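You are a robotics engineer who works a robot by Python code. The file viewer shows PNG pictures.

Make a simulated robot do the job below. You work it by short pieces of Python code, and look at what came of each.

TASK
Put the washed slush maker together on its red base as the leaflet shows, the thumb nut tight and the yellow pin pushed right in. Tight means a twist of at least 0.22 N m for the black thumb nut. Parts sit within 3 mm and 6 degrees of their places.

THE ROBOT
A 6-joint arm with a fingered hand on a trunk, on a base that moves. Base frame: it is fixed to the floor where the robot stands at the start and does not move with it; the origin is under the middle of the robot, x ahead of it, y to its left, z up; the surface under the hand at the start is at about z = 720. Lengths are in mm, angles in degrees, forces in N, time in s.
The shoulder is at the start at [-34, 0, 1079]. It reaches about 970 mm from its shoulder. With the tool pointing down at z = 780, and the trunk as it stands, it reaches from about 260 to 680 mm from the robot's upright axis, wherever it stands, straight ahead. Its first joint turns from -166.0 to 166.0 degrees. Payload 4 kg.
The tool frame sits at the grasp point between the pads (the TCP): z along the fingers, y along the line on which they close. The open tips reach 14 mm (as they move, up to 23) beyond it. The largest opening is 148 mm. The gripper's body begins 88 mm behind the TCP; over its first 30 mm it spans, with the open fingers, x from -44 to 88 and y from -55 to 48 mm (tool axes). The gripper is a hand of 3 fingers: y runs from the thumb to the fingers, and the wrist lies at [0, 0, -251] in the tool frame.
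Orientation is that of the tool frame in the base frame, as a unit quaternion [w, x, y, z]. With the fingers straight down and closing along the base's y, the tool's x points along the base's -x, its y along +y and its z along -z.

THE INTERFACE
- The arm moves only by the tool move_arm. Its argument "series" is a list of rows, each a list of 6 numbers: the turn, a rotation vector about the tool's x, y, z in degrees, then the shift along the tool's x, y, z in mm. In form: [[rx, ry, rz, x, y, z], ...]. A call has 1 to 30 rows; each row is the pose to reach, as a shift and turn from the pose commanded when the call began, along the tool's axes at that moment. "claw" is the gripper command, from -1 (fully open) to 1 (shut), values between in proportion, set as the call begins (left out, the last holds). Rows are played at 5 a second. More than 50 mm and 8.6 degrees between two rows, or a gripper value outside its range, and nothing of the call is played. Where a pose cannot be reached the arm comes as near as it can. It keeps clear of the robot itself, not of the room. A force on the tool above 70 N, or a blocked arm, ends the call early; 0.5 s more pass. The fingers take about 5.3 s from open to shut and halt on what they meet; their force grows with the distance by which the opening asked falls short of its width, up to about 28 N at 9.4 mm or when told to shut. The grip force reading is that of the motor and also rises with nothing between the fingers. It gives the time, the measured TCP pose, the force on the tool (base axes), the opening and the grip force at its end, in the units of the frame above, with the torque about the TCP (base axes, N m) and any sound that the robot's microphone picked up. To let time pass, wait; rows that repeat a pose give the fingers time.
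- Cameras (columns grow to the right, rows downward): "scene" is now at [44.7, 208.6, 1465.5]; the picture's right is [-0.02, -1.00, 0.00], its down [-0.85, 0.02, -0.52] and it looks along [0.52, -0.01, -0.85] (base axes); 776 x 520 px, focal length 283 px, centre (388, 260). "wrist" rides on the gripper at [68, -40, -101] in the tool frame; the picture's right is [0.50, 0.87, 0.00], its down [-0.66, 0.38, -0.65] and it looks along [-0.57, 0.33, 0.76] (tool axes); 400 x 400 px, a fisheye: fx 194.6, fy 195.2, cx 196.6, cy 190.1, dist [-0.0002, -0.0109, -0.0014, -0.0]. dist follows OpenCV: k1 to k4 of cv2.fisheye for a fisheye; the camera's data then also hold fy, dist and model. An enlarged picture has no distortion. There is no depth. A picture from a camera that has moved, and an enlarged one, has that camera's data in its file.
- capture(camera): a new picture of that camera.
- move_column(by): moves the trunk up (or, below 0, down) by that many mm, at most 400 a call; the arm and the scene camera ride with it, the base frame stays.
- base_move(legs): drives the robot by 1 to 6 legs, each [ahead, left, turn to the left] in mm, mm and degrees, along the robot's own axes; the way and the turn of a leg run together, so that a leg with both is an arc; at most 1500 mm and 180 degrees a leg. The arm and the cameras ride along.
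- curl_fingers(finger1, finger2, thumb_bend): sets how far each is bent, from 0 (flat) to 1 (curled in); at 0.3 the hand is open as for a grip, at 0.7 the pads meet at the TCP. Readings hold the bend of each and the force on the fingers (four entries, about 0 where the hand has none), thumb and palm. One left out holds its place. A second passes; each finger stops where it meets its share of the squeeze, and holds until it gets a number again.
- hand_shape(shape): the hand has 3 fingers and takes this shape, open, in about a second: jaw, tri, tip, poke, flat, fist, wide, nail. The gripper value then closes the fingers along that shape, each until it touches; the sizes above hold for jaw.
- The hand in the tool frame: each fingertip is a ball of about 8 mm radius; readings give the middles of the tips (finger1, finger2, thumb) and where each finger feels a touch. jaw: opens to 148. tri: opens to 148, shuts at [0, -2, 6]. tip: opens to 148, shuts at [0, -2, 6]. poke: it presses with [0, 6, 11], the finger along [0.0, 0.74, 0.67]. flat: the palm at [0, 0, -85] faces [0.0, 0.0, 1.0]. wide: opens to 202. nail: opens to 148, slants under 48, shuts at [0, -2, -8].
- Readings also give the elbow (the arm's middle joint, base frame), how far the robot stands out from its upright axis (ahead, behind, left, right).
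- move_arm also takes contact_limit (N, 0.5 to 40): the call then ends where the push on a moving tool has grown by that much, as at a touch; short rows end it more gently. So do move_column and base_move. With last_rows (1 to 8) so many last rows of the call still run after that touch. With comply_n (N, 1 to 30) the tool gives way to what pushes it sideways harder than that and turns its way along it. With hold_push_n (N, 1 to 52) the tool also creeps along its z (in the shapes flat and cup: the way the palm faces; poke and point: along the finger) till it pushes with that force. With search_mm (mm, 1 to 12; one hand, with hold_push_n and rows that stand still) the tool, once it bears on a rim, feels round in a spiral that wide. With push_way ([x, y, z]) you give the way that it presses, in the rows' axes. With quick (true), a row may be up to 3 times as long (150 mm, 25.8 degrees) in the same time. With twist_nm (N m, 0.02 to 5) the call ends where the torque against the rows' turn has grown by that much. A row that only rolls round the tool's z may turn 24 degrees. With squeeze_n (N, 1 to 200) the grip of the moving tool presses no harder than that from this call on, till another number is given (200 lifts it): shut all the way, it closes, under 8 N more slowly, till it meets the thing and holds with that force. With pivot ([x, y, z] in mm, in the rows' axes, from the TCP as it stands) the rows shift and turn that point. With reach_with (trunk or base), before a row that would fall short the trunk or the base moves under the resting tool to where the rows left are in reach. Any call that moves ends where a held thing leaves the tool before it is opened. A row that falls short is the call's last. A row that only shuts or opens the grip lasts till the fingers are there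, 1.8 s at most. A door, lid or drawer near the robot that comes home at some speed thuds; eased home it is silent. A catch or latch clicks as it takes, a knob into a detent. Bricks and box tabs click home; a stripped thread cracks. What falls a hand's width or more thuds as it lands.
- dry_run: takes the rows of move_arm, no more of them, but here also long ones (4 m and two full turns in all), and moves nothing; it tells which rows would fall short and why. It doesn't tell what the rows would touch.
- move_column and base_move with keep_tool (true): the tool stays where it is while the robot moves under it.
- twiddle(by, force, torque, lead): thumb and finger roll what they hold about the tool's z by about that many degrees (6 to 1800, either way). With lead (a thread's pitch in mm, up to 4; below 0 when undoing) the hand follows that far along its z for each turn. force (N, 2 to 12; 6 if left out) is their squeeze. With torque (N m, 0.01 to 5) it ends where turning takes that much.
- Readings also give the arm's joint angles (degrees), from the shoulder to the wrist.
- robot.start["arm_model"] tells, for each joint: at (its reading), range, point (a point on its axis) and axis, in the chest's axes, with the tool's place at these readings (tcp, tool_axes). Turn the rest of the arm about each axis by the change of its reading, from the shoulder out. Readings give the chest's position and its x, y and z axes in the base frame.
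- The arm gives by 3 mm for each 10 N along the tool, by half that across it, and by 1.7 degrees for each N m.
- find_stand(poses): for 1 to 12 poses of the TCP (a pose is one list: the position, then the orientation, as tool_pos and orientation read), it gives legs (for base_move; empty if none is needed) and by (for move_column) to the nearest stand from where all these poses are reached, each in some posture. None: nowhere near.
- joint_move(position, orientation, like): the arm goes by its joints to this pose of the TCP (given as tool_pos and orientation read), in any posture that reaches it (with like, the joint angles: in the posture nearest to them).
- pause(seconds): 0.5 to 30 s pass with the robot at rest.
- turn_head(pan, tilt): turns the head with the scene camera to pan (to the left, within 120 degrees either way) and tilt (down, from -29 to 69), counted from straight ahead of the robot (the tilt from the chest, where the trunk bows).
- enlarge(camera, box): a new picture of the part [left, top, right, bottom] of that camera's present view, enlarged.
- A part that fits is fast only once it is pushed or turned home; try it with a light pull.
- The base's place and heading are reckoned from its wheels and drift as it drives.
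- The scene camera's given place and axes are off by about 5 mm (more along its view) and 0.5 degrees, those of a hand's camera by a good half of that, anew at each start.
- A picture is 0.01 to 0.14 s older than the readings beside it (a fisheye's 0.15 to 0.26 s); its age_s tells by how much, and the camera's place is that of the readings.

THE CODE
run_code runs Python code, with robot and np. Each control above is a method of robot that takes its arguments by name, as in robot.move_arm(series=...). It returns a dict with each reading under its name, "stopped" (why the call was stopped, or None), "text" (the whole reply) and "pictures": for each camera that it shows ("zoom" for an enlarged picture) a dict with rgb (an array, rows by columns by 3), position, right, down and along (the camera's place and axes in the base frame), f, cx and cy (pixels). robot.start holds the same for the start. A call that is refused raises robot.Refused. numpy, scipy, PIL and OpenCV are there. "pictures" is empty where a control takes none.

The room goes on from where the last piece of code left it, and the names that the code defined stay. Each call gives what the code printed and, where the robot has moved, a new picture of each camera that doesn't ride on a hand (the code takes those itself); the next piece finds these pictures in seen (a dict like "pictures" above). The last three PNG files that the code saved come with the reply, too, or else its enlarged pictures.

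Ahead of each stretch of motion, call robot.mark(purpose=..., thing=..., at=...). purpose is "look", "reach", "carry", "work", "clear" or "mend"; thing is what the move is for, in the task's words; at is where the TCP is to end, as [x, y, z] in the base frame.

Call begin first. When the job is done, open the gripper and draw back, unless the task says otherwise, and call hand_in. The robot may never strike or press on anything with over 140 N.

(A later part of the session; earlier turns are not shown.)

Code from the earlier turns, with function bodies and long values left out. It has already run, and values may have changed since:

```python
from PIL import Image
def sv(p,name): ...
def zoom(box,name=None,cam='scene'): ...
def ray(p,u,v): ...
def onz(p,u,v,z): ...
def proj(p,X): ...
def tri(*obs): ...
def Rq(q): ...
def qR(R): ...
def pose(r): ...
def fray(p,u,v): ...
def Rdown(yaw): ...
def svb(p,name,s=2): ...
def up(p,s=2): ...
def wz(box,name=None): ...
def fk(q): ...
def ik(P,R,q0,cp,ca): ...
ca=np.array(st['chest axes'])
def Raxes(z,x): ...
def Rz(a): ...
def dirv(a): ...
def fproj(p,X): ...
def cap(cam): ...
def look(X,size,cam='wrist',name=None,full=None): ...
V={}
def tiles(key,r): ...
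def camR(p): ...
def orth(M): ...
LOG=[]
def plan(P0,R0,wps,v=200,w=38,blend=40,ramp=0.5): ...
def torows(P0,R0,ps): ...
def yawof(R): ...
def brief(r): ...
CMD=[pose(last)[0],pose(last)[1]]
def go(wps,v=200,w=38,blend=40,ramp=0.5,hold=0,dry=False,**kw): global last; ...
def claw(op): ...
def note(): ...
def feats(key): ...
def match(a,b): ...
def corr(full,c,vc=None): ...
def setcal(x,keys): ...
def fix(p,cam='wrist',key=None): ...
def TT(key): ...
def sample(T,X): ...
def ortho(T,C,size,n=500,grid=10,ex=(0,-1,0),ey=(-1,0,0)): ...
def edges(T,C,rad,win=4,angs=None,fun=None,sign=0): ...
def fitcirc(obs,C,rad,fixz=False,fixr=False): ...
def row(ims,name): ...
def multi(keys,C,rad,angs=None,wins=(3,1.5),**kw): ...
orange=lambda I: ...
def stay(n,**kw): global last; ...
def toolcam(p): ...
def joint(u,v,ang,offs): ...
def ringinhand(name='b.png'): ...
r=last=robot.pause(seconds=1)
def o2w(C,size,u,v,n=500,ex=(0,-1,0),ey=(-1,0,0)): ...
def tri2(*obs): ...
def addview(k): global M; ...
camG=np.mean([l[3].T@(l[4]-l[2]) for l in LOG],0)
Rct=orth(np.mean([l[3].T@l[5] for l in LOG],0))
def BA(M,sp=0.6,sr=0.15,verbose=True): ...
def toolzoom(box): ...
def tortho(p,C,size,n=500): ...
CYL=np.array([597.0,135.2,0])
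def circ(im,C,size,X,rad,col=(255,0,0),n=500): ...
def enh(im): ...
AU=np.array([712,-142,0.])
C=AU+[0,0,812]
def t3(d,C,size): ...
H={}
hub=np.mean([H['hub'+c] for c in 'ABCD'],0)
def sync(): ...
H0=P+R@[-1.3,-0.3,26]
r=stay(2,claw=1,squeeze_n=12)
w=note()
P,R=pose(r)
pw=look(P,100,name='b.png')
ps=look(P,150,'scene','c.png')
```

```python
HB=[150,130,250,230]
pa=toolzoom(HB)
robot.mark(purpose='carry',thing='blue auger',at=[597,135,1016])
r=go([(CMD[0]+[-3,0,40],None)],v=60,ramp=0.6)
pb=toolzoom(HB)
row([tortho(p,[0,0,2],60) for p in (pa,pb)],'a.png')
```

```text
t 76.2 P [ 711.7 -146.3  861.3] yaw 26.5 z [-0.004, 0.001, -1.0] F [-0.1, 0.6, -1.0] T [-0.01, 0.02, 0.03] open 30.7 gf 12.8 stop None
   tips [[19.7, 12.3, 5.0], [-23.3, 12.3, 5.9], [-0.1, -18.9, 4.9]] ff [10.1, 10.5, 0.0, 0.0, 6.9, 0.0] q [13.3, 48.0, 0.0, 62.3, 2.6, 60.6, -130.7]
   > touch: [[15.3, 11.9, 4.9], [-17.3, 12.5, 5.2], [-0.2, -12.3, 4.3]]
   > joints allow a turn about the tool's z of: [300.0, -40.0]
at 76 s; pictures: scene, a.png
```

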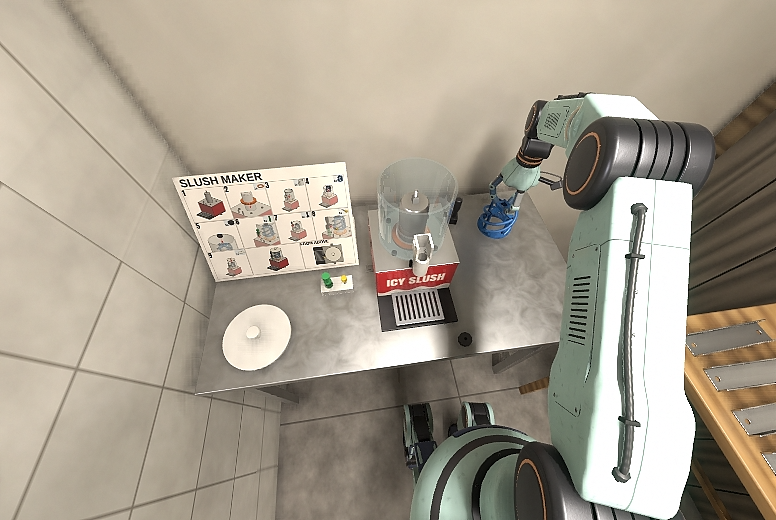

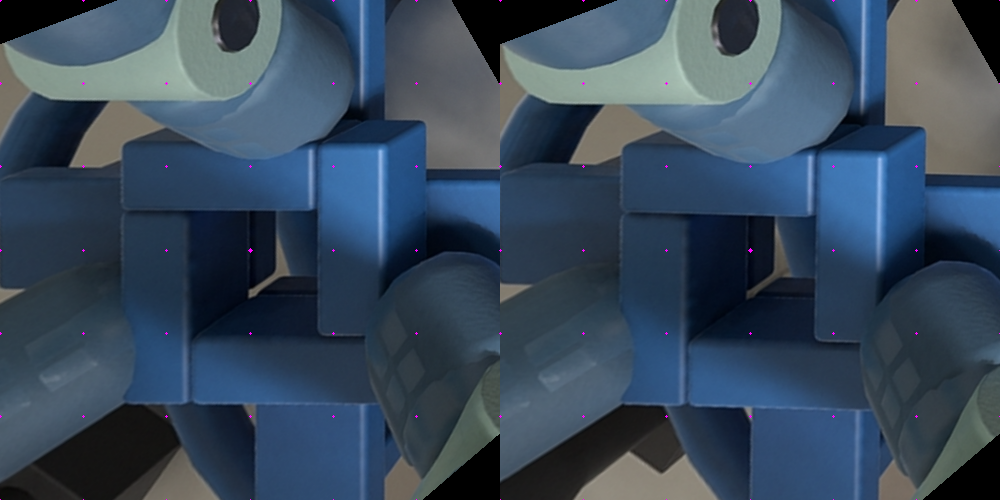

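```python
Rg=Rdown(7.3);T0=CYL-Rg@[-0.7,3.1,0]
r=go([([690,-120,1000],Rdown(22)),([645,-40,1168],Rdown(14)),(T0+[0,0,1172],Rg),(T0+[0,0,1105],None)],v=130,blend=18,ramp=0.7)
w=note();P,R=pose(r);pb=toolzoom(HB)
pw=look(CYL+[0,0,1030],150,name='b.png');ps=look(CYL+[0,0,1050],170,'scene','c.png')
Tw=[fix(pw)];Ts=[fix(ps,'scene')]
row([tortho(pb,[0,0,2],60)]+[circ(ortho(T,CYL+[0,0,P[2]-2-88],130),CYL,130,CYL,52) for T in (Tw,Ts)],'a.png')
```

```text
t 81.9 P [ 598.   130.  1104.9] yaw 7.3 z [0.002, 0.006, -1.0] F [0.3, 0.0, -1.0] T [0.01, 0.0, -0.01] open 29.7 gf 12.2 stop None
   tips [[19.7, 12.3, 5.0], [-22.3, 13.9, 6.0], [-0.1, -18.9, 4.9]] ff [11.5, 11.8, 0.0, 0.0, 4.5, 0.0] q [-15.2, 16.0, 0.0, 78.5, -2.3, 76.2, -81.7]
   > touch: [[15.6, 12.3, 4.7], [-16.8, 12.9, 5.0], [0.3, -11.8, 4.8]]
   > joints allow a turn about the tool's z of: [250.0, -90.0]
cam in tool (read) [  69.8  -37.9 -102.4] (cmd) [  69.   -40.7 -101.9]
at 82 s; pictures: scene, b.png, c.png, a.png
```

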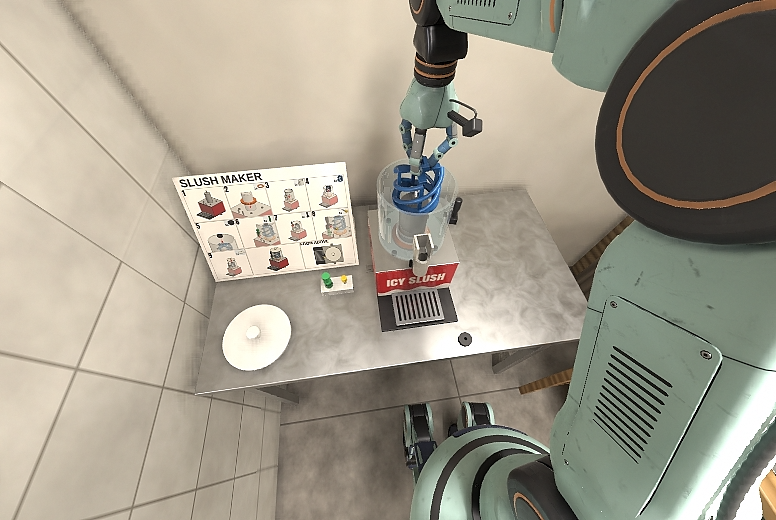

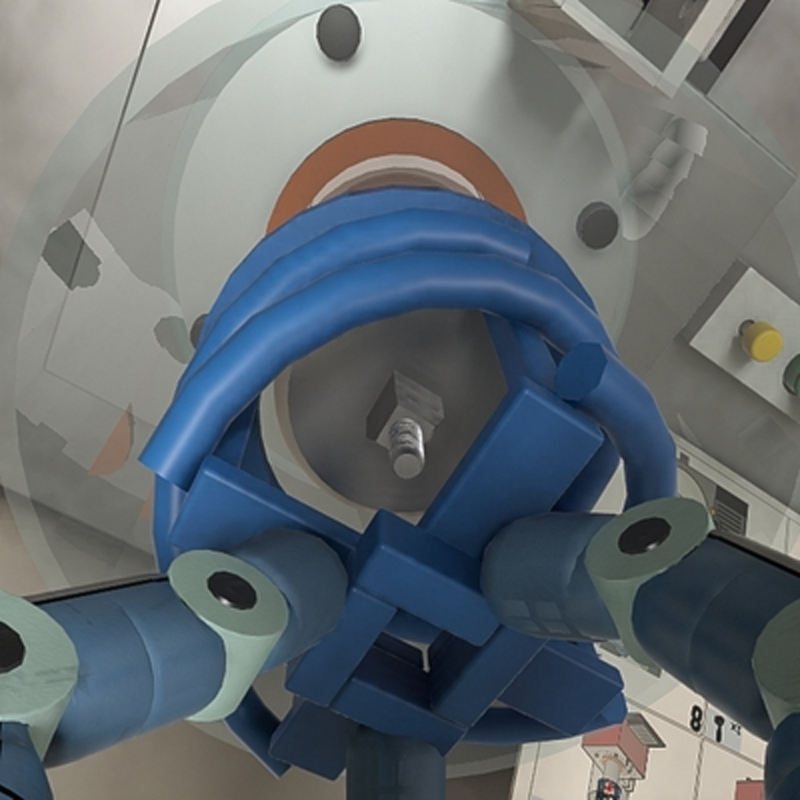

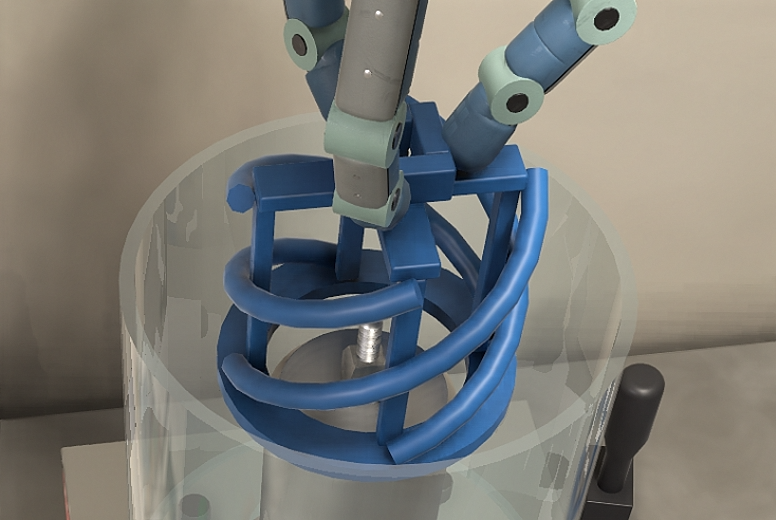

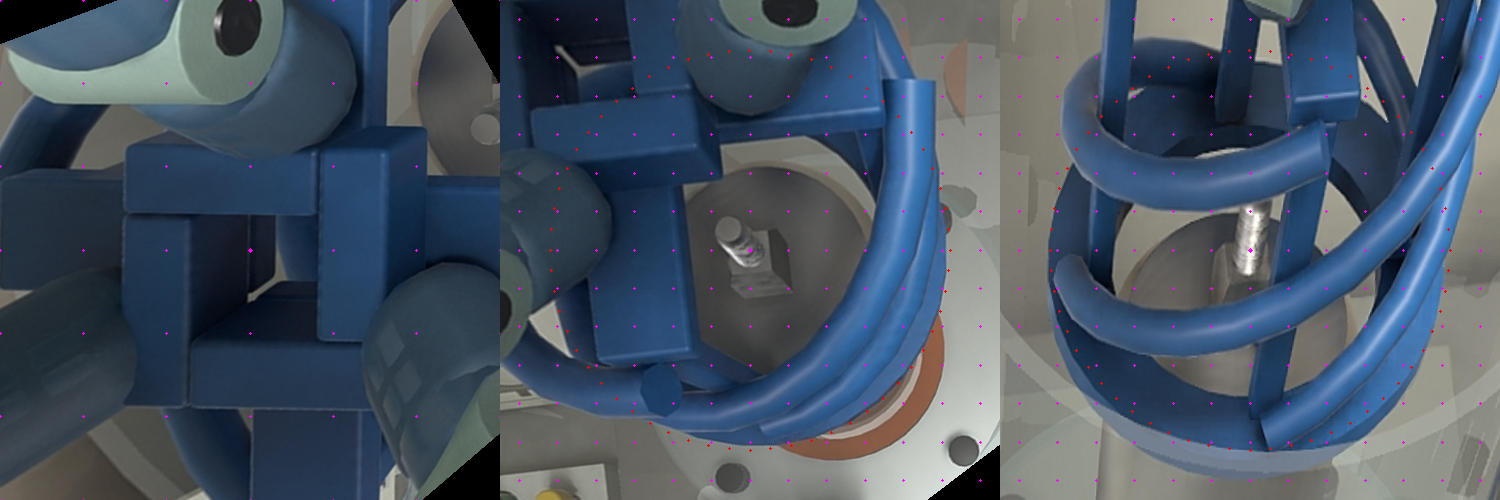

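```python
r=go([([CMD[0][0],CMD[0][1],1035],None)],v=25,ramp=0.2,contact_limit=3)
w=note();P,R=pose(r)
pw=look(CYL+[0,0,1028],55,name='b.png');ps=look(CYL+[0,0,1020],110,'scene','c.png')
Tw=[fix(pw)];Ts=[fix(ps,'scene')]
row([tortho(toolcam(pw),[0,0,2],50),tortho(toolcam(pw),[0,0,P[2]-1030.5],50),ortho(Ts,CYL+[0,0,1031],50,ex=dirv(276.4),ey=dirv(186.4))],'a.png')
```

```text
t 85.4 P [ 597.9  130.7 1036.7] yaw 7.3 z [0.002, 0.006, -1.0] F [0.3, -0.4, -1.2] T [-0.05, 0.02, -0.01] open 29.8 gf 12.1 stop None
   tips [[19.7, 12.3, 5.0], [-22.3, 13.9, 6.0], [-0.1, -18.9, 4.9]] ff [12.1, 12.2, 0.0, 0.0, 4.3, 0.1] q [-14.9, 18.5, 0.0, 86.2, -2.3, 65.9, -81.6]
   > touch: [[14.9, 12.7, 4.9], [-17.1, 13.6, 4.9], [0.3, -11.6, 4.9]]
   > joints allow a turn about the tool's z of: [250.0, -90.0]
cam in tool (read) [  68.5  -38.7 -100.3] (cmd) [  67.7  -40.9 -101.6]
at 85 s; pictures: scene, b.png, c.png, a.png
```

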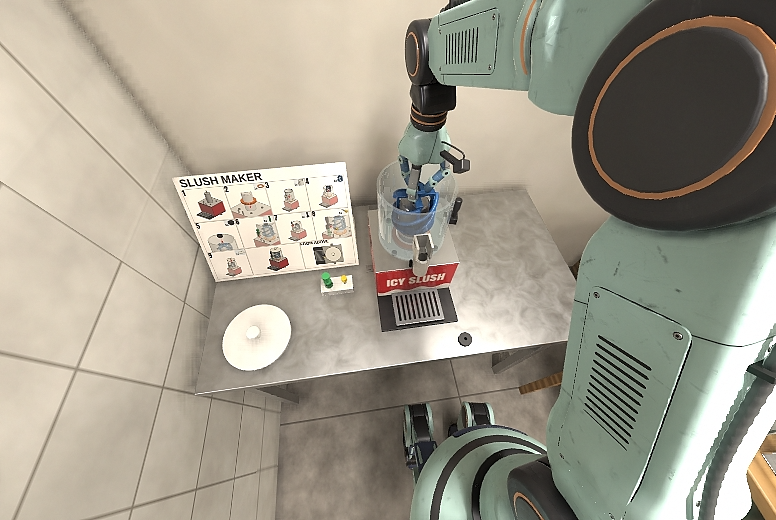

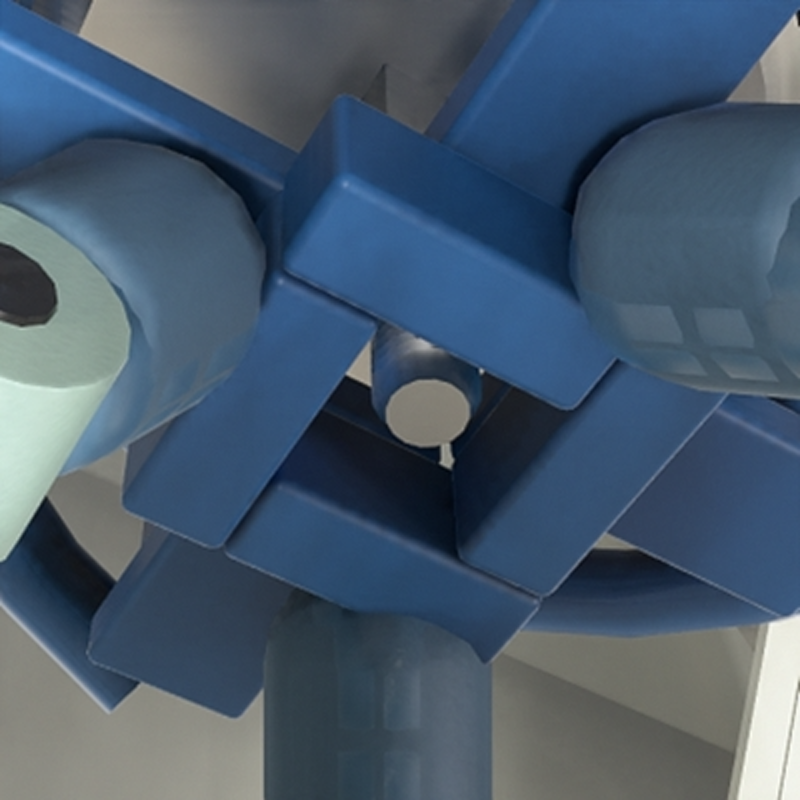

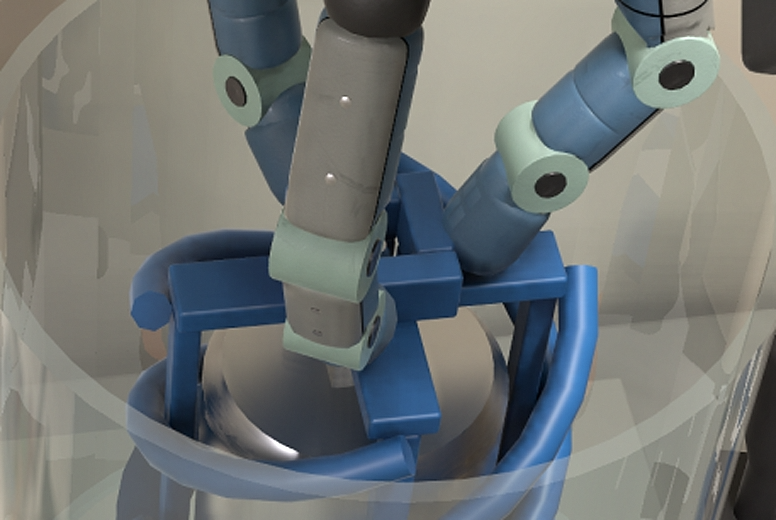

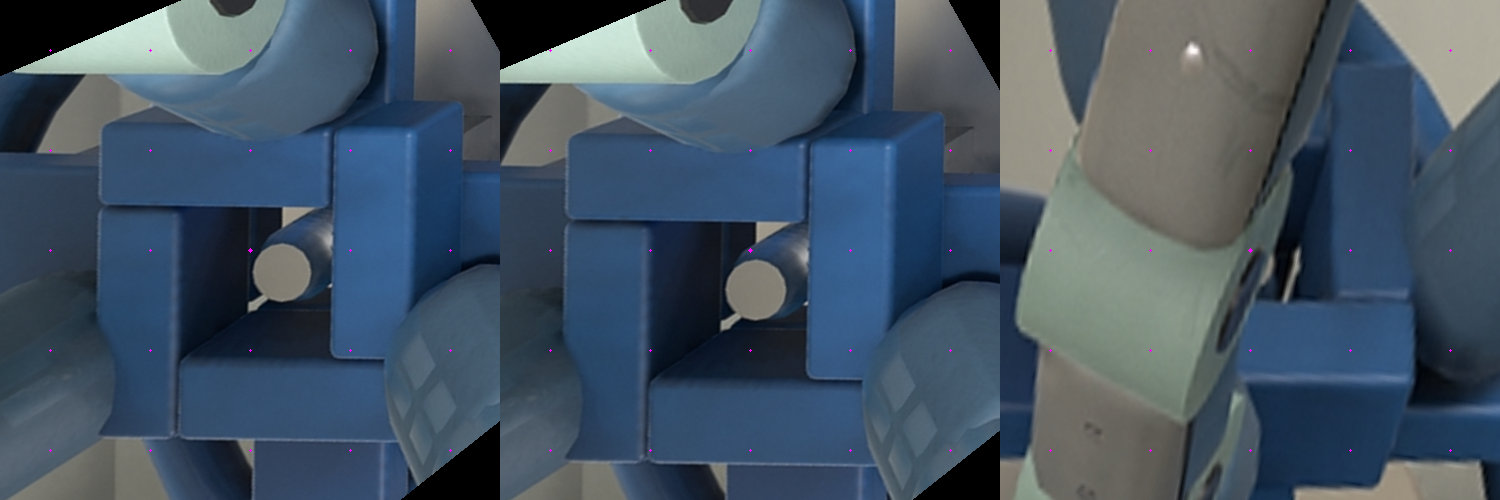

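```python
T1=CMD[0]+CMD[1]@[0,0.5,0]
r=go([([T1[0],T1[1],1031],None),([T1[0],T1[1],1010],None)],v=15,ramp=0.2,blend=2,contact_limit=4)
w=note();P,R=pose(r)
pw=look(CYL+[0,0,1010],80,name='b.png');ps=look(CYL+[0,0,1000],110,'scene','c.png')
row([tortho(toolcam(pw),[0,0,2],50)],'a.png')
```

```text
t 87.9 P [ 597.6  131.3 1014.5] yaw 7.3 z [0.002, 0.006, -1.0] F [-1.3, -0.2, 0.9] T [0.0, -0.01, -0.05] open 31.4 gf 11.9 stop stopped in row 10: the force on the tool changed by as much as was asked; the commanded pose now lies on the row's line, as far along as the tool got
   tips [[19.7, 12.3, 5.0], [-22.3, 13.9, 6.0], [-0.1, -18.9, 4.9]] ff [12.7, 12.7, 0.0, 0.0, 4.2, 0.1] q [-14.8, 19.6, 0.0, 88.1, -2.4, 63.0, -81.5]
   > touch: [[14.7, 12.0, 5.3], [-16.4, 12.4, 5.2], [1.0, -12.4, 5.0]]
   > joints allow a turn about the tool's z of: [250.0, -90.0]
   > stopped in row 10: the force on the tool changed by as much as was asked; the commanded pose now lies on the row's line, as far along as the tool got
cam in tool (read) [  69.6  -38.4 -102.5] (cmd) [  69.6  -38.4 -102.5]
at 88 s; pictures: scene, b.png, c.png, a.png
```

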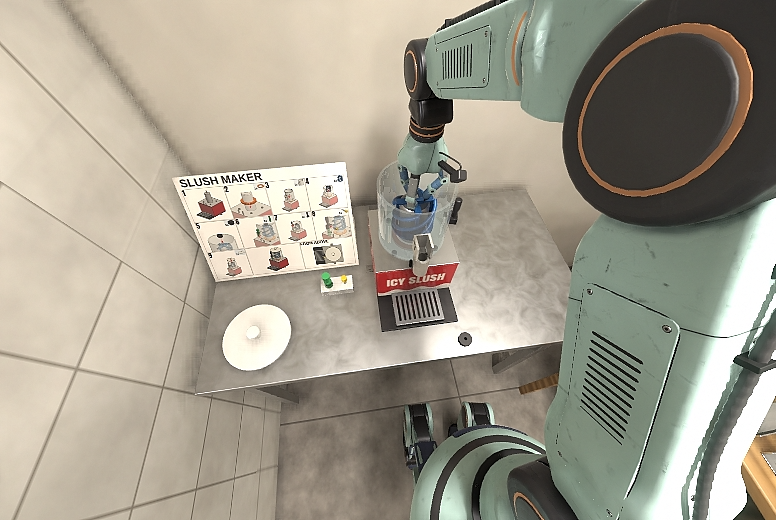

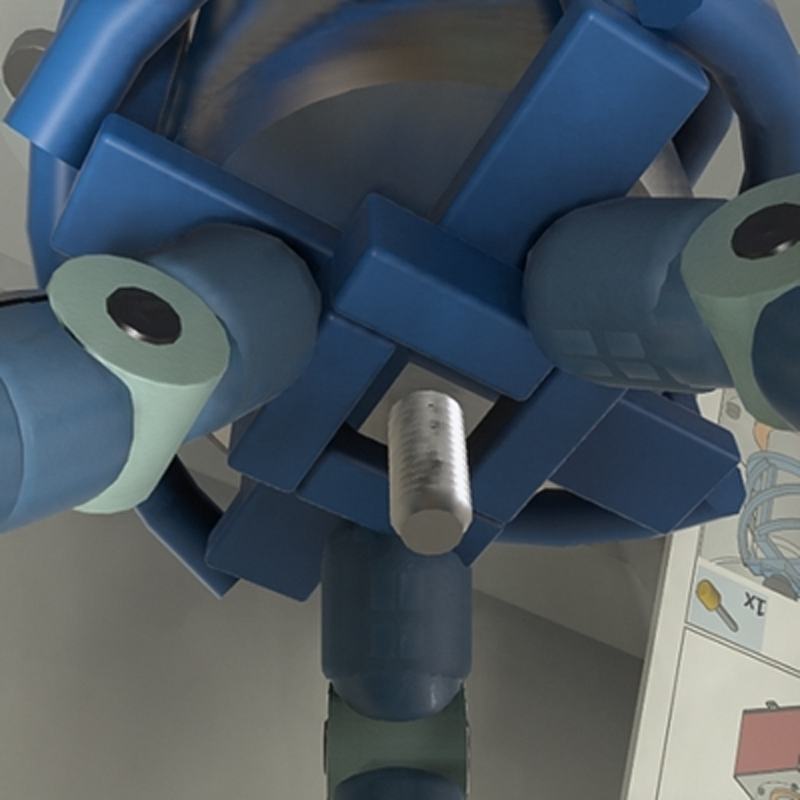

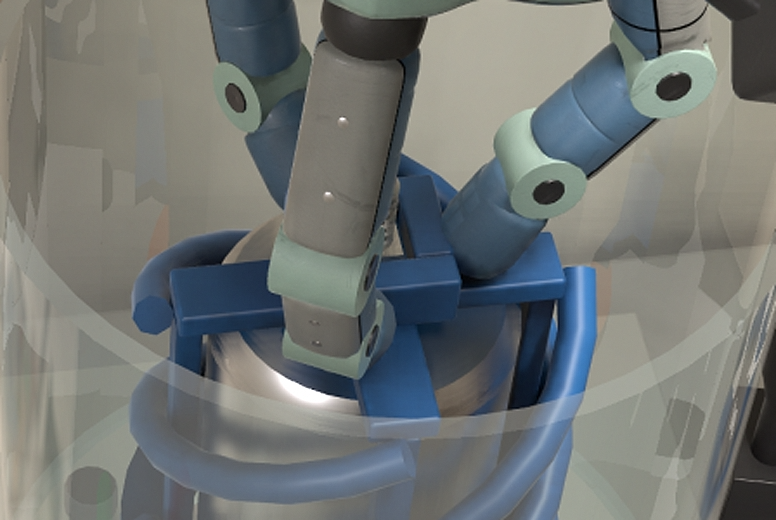

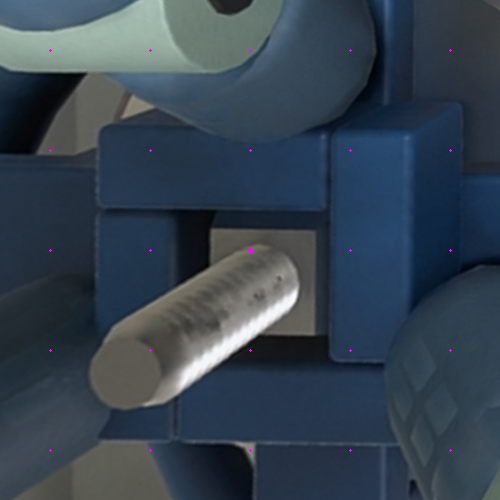

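```python
NU=np.array([357,4,738.])
V['s10']=dict(full=cap('scene'),T=[look(NU,110,'scene','c.png')],cam='scene')
row([ortho(TT(k),NU,60) for k in ['s10','w1','w2']],'a.png')
row([ortho(TT(k),NU,80) for k in ['w4','w5','w6']],'b.png')
go([([597,131,1092],None),([470,65,1085],Rdown(25)),([385,10,900],Rdown(50)),([357,4,770],Rdown(55)),([357,4,738],None)],dry=True)
print(last['chest position'],last['chest axes'])
cp=np.array([44,0.5,1083.5])
q=np.array([-15,19,88,-2,63,-81.])
for P_,y in [([597,131,1092],7),([470,65,1085],25),([385,10,900],50),([357,4,800],55),([357,4,770],55),([357,4,755],55),([357,4,738],55)]:
    q,e=ik(P_,Rdown(y),q,cp,ca);print(P_,q,round(e,1))
```

```text
18 every row is in reach
fingertips at the last pose, as now bent (base frame): [[336.0, -6.0, 734.0], [359.0, 29.0, 734.0], [372.0, -7.0, 734.0]]
[45.2, 0.2, 1083.9] [[0.9862, 0.0024, -0.1655], [-0.0024, 1.0, 0.0], [0.1655, 0.0004, 0.9862]]
[597, 131, 1092] [-15.4  16.4  80.   -2.6  74.3 -81.1] 0.0
[470, 65, 1085] [ -10.5   -4.1  109.8   -1.9   64.9 -103.8] 0.0
[385, 10, 900] [  -1.8    2.4  139.8   -0.6   28.3 -137.6] 0.0
[357, 4, 800] [  -0.7   18.7  146.    -1.2    5.9 -143.1] 0.0
[357, 4, 770] [  -0.7   24.9  145.2  -15.5    0.4 -128.8] 0.0
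[357, 4, 755] [  -0.7   28.   144.6    3.2   -2.1 -147.5] 0.0
[357, 4, 738] [  -0.7   31.5  143.8    1.4   -4.8 -145.7] 0.0
at 88 s; pictures: scene, c.png, a.png, b.png
```

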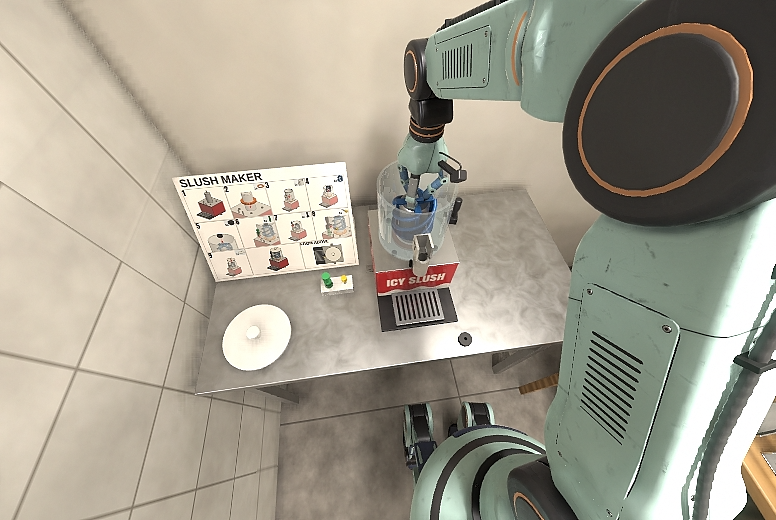

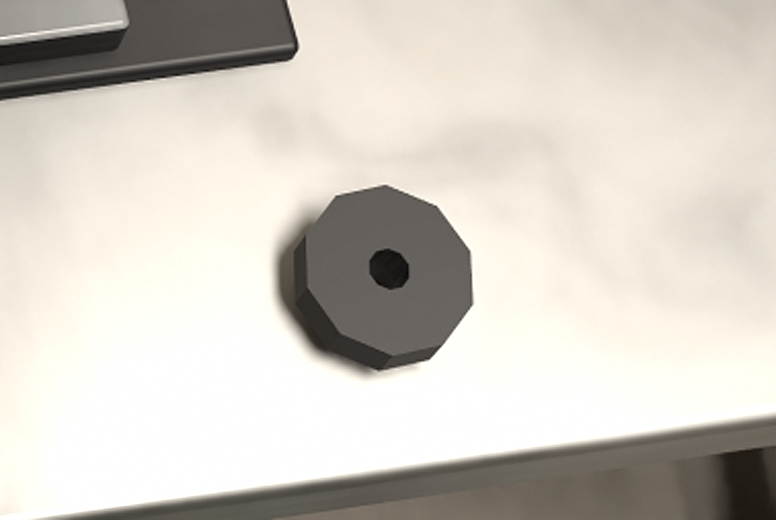

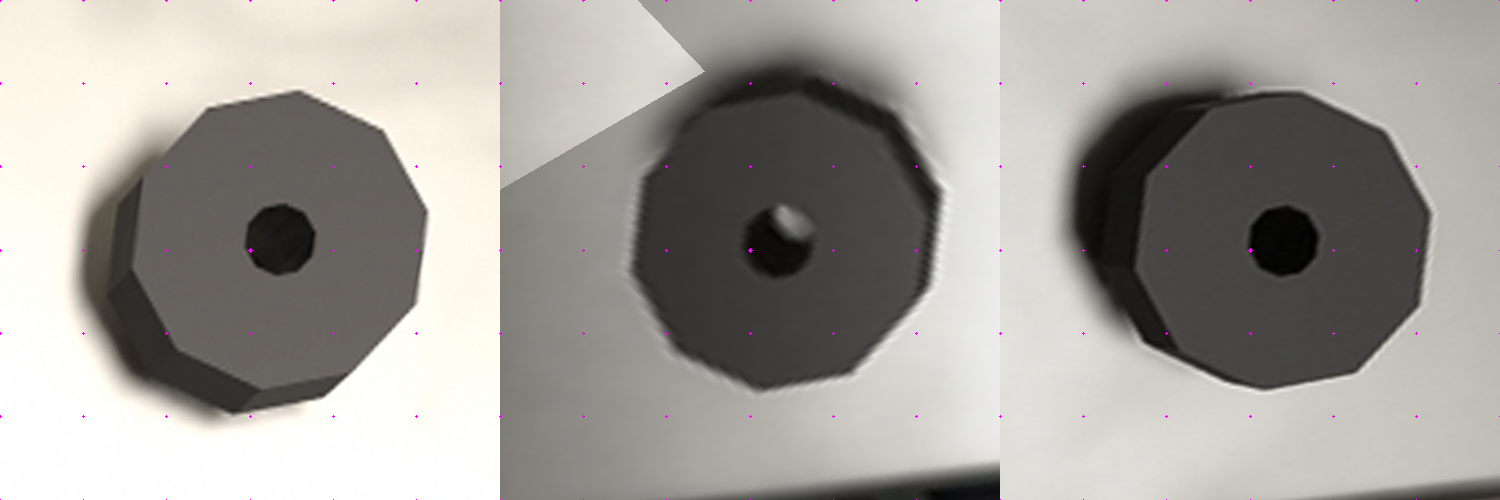

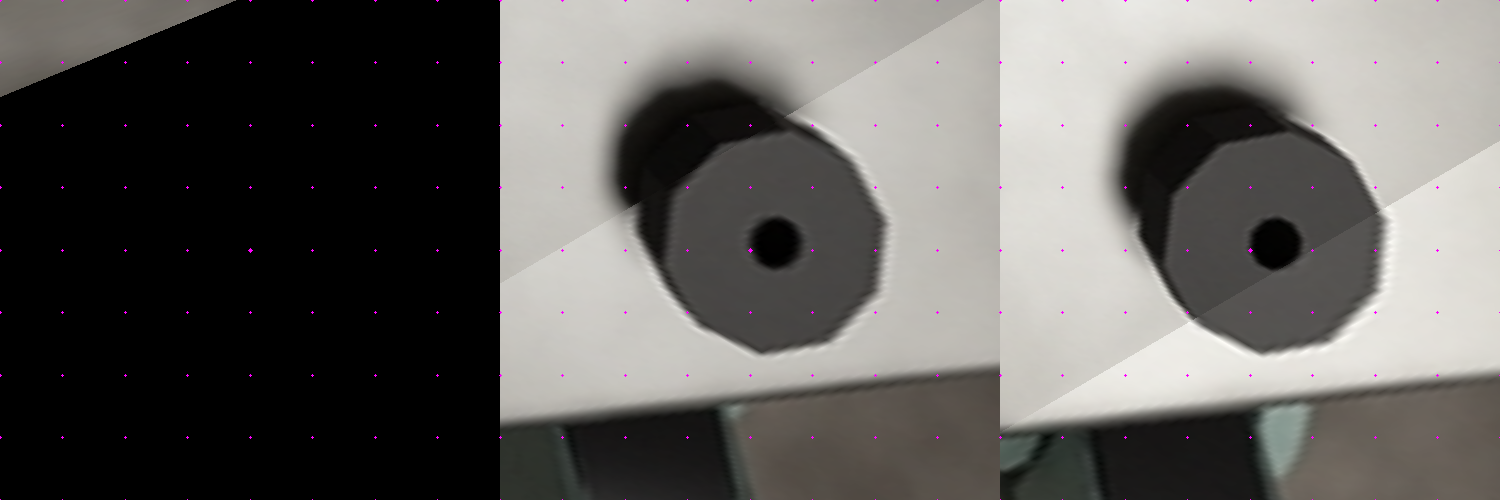

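```python
sync()
robot.mark(purpose='clear',thing='blue auger',at=[597,131,1090])
r=stay(1,claw=claw(52))
robot.mark(purpose='reach',thing='black thumb nut',at=[358.2,0.2,738])
r=go([([597,132,1092],None),([470,55,1085],Rdown(15)),([392,0,900],Rdown(28.8)),([366,0,800],None)],blend=22)
w=note();P,R=pose(r)
pw=look([358,0,738],90,name='b.png');ps=look(CYL+[0,0,1000],110,'scene','c.png')
row([tortho(toolcam(pw),[0,0,P[2]-738.3],70)],'a.png')
```

```text
sync [ 597.4  132.1 1014.9] [0.001, 0.007, -1.0] 7.4
t 89.2 P [ 597.6  131.4 1014.9] yaw 7.3 z [0.002, 0.006, -1.0] F [-0.1, 0.9, 1.2] T [-0.05, -0.02, 0.03] open 51.9 gf 0.0 stop None
   tips [[31.3, 18.3, 6.1], [-30.0, 17.6, 6.3], [0.2, -32.8, 7.1]] ff [0.0, 0.0, 0.1, 0.1, 1.6, 0.1] q [-14.9, 19.5, 0.0, 88.1, -2.5, 63.0, -81.4]
   > mean force: [-0.02, 0.0, 1.12]
   > touch: [-, -, [1.3, -35.7, 14.4]]
   > joints allow a turn about the tool's z of: [250.0, -90.0]
t 92.8 P [366.5  -1.6 800.3] yaw 28.8 z [0.001, -0.004, -1.0] F [-0.1, 0.6, 0.2] T [0.03, 0.02, -0.04] open 50.9 gf 0.1 stop None
   tips [[29.7, 16.7, 5.5], [-29.2, 17.3, 4.5], [0.0, -34.5, 5.5]] ff [0.0, 0.1, 0.0, 0.2, 0.0, 0.0] q [0.4, 19.1, 0.0, 144.5, -1.7, 6.7, -117.3]
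   > joints allow a turn about the tool's z of: [290.0, -60.0]
cam in tool (read) [  67.8  -39.8 -101.1] (cmd) [  68.   -41.1 -101.6]
at 93 s; pictures: scene, b.png, c.png, a.png
```

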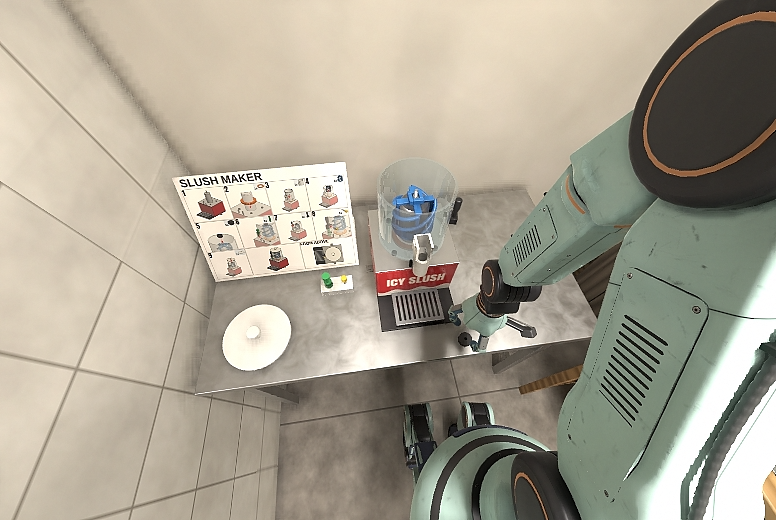

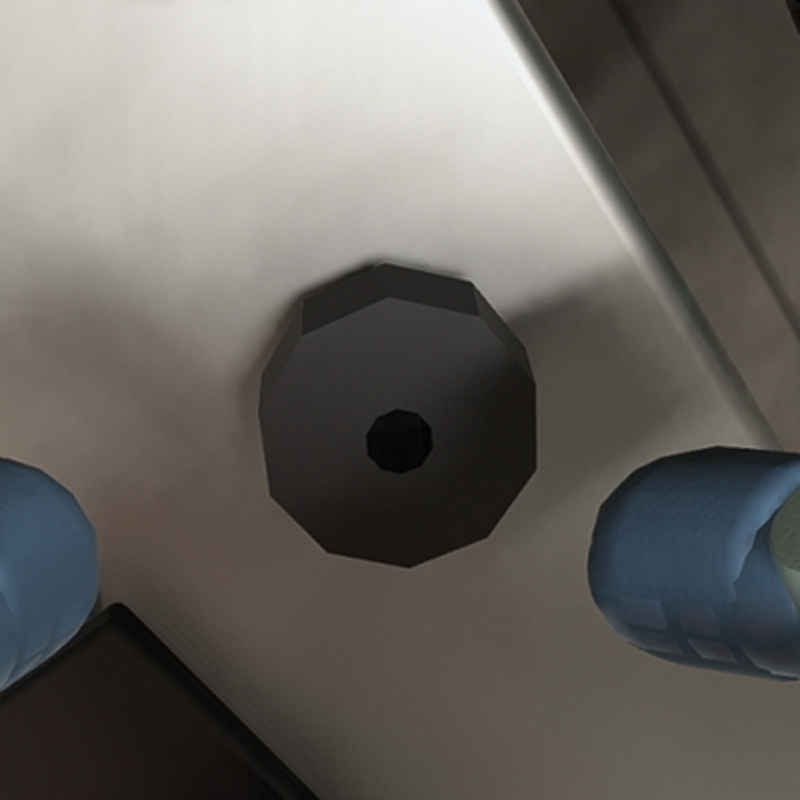

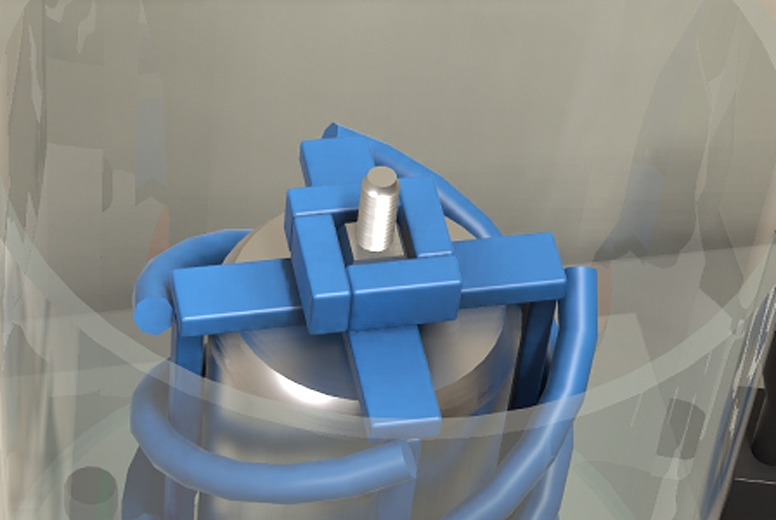

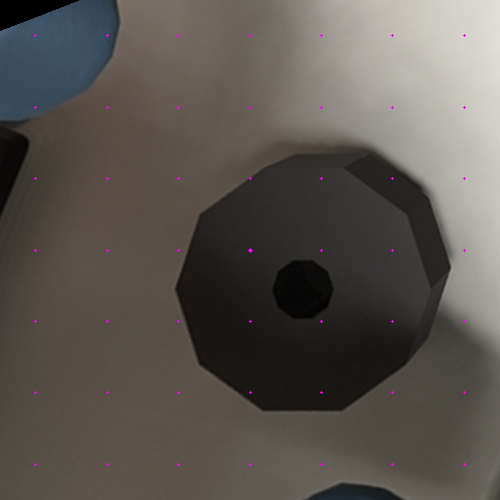

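```python
T1=CMD[0]+R@[7.4,5.5,62]
r=go([([T1[0],T1[1],760],None),([T1[0],T1[1],738],None)],v=70,blend=10,ramp=0.4)
w=note();P,R=pose(r)
pw=toolzoom(HB);sv(pw,'b.png')
row([tortho(pw,[0,0,P[2]-738.3],70)],'a.png')
```

```text
t 94.7 P [357.2  -0.8 739.6] yaw 28.8 z [0.001, -0.004, -1.0] F [0.8, 0.5, 0.0] T [0.01, 0.0, -0.03] open 50.9 gf 0.0 stop None
   tips [[29.7, 16.7, 5.5], [-29.2, 17.3, 4.5], [0.0, -34.5, 5.5]] ff [0.0, 0.1, 0.1, 0.0, 0.0, 0.0] q [-0.1, 31.3, 0.0, 144.0, 3.4, -5.0, -121.9]
   > joints allow a turn about the tool's z of: [300.0, -50.0]
cam in tool (read) [  68.1  -38.9 -101.2] (cmd) [  68.6  -40.2 -103. ]
at 95 s; pictures: scene, b.png, a.png
```

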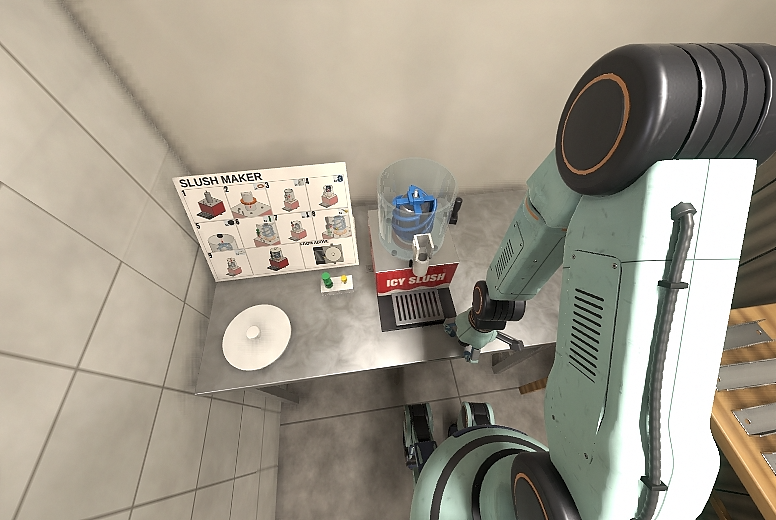

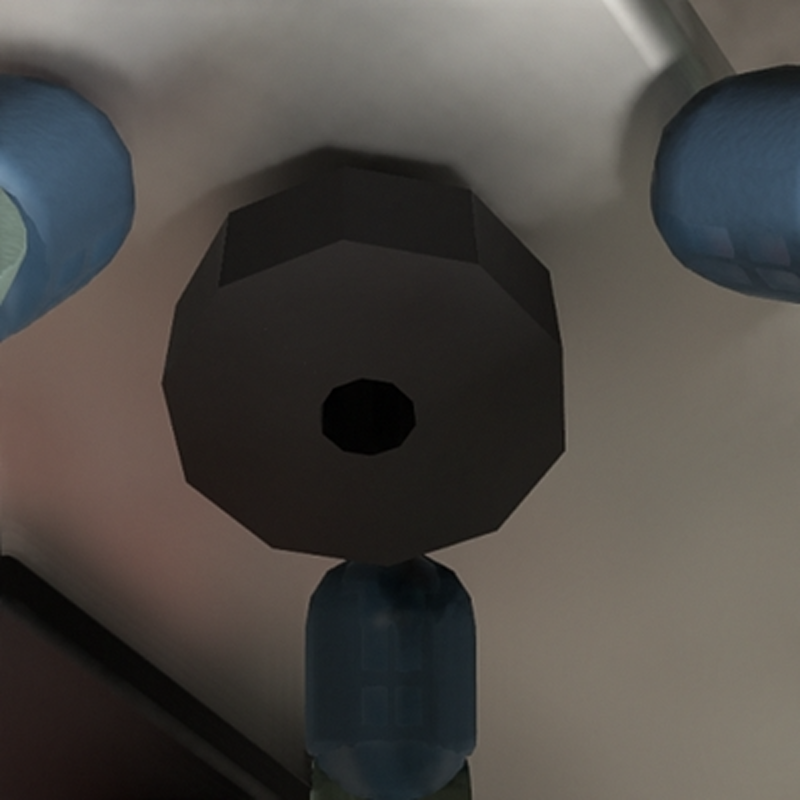

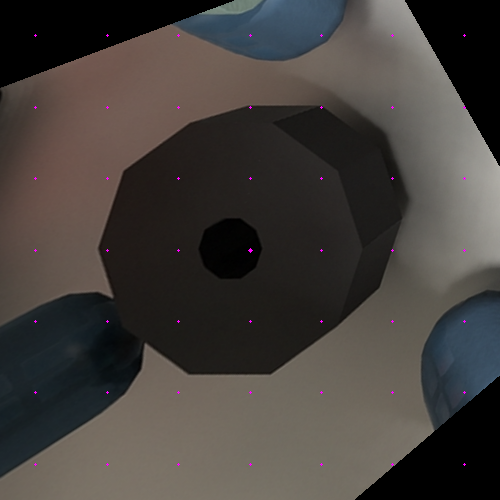

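```python
r=stay(1,claw=1,squeeze_n=12)
pa=toolzoom(HB)
if r['opening']>22 and min(r['finger forces'][i] for i in (0,1,4))>3:
    robot.mark(purpose='carry',thing='black thumb nut',at=[597,135,1045])
    r=go([(CMD[0]+[1,0,25],None),([372,2,810],None)],v=70,blend=10)
pb=toolzoom(HB)
row([tortho(p,[0,0,-1.8],60) for p in (pa,pb)],'a.png')
```

```text
t 96.1 P [357.3  -0.7 739.5] yaw 28.8 z [0.001, -0.004, -1.0] F [0.2, -0.9, 0.1] T [-0.02, 0.0, -0.02] open 30.1 gf 12.0 stop None
   tips [[19.9, 12.3, 6.7], [-20.2, 11.4, 4.8], [0.4, -21.6, 6.5]] ff [11.0, 10.6, 0.0, 0.1, 11.8, 0.0] q [-0.1, 31.4, 0.0, 144.0, 3.3, -5.0, -121.9]
   > mean force: [-0.12, 0.07, 0.29]
   > touch: [[14.9, 7.5, 5.8], [-17.4, 9.7, 5.4], [0.0, -16.0, 6.4]]
   > joints allow a turn about the tool's z of: [300.0, -50.0]
t 98.0 P [373.4   0.5 810.5] yaw 28.8 z [0.001, -0.004, -1.0] F [0.0, 0.8, -0.1] T [-0.02, 0.03, 0.0] open 30.4 gf 11.5 stop None
   tips [[19.1, 10.8, 6.3], [-20.2, 11.4, 4.8], [0.4, -21.6, 6.5]] ff [10.7, 9.9, 0.0, 0.0, 12.3, 0.0] q [-0.4, 17.4, 0.0, 143.7, -2.2, 9.3, -116.0]
   > touch: [[14.4, 6.0, 6.3], [-16.5, 7.8, 5.7], [0.1, -16.7, 5.9]]
   > joints allow a turn about the tool's z of: [290.0, -60.0]
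at 98 s; pictures: scene, a.png
```

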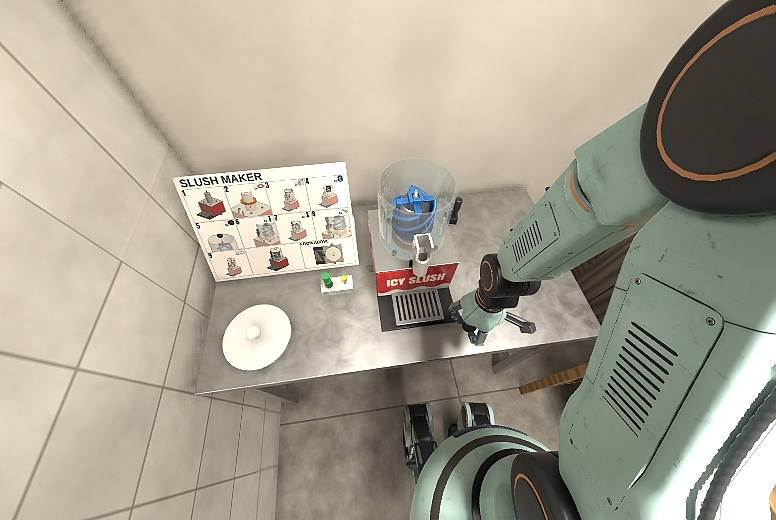

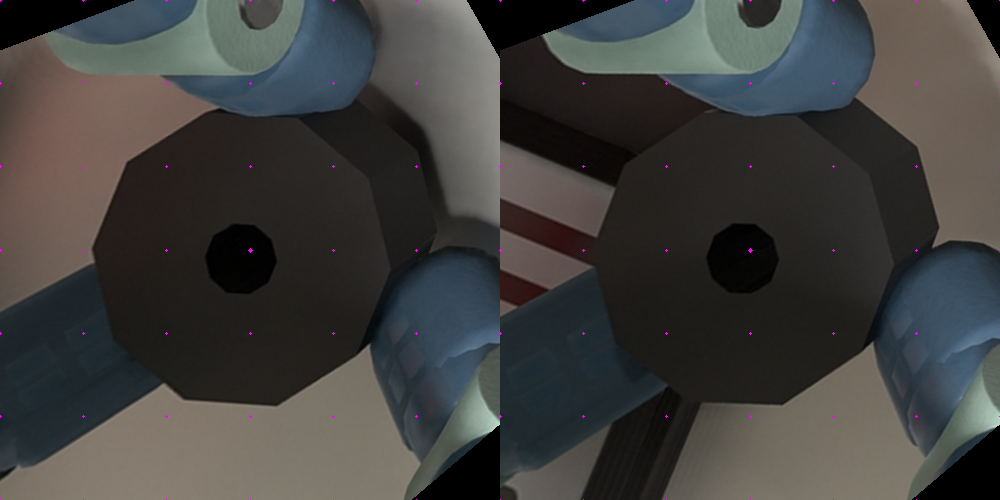

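```python
Rg=Rdown(88);T0=CYL-Rg@[-0.9,1.0,0]
r=go([([420,30,1000],Rdown(58)),([490,72,1092],Rdown(75)),(T0+[0,0,1090],Rg),(T0+[0,0,1079],None)],v=170,blend=15,ramp=0.6)
w=note();P,R=pose(r)
pw=look(CYL+[0,0,1050],80,name='b.png');ps=look(CYL+[0,0,1050],110,'scene','c.png')
Tw=[fix(pw)];Ts=[fix(ps,'scene')]
im1=np.concatenate([ortho(Tw,CYL+[0,0,P[2]+1.8],50),ortho(Tw,CYL+[0,0,1030.5],50),ortho(Tw,CYL+[0,0,1012.5],50)],1)
im2=np.concatenate([ortho(Ts,CYL+[0,0,P[2]+1.8],50),ortho(Ts,CYL+[0,0,1030.5],50),ortho(Ts,CYL+[0,0,1012.5],50)],1)
Image.fromarray(np.concatenate([im1,im2],0)).save('a.png')
```

```text
t 101.7 P [ 600.3  134.4 1080. ] yaw 87.7 z [-0.001, -0.004, -1.0] F [-0.5, -0.4, -0.4] T [-0.02, 0.01, -0.01] open 30.4 gf 12.0 stop None
   tips [[19.4, 11.2, 5.1], [-20.2, 11.4, 4.8], [0.4, -21.6, 6.5]] ff [10.1, 10.0, 0.0, 0.0, 12.8, 0.0] q [-15.6, 17.3, 0.0, 81.0, -2.8, 72.6, -161.4]
   > touch: [[14.4, 7.3, 4.9], [-17.9, 7.9, 4.9], [0.3, -16.0, 6.3]]
   > joints allow a turn about the tool's z of: [330.0, -10.0]
cam in tool (read) [ 68.4 -37.  -99.5] (cmd) [  67.9  -39.1 -100.7]
at 102 s; pictures: scene, b.png, c.png, a.png
```

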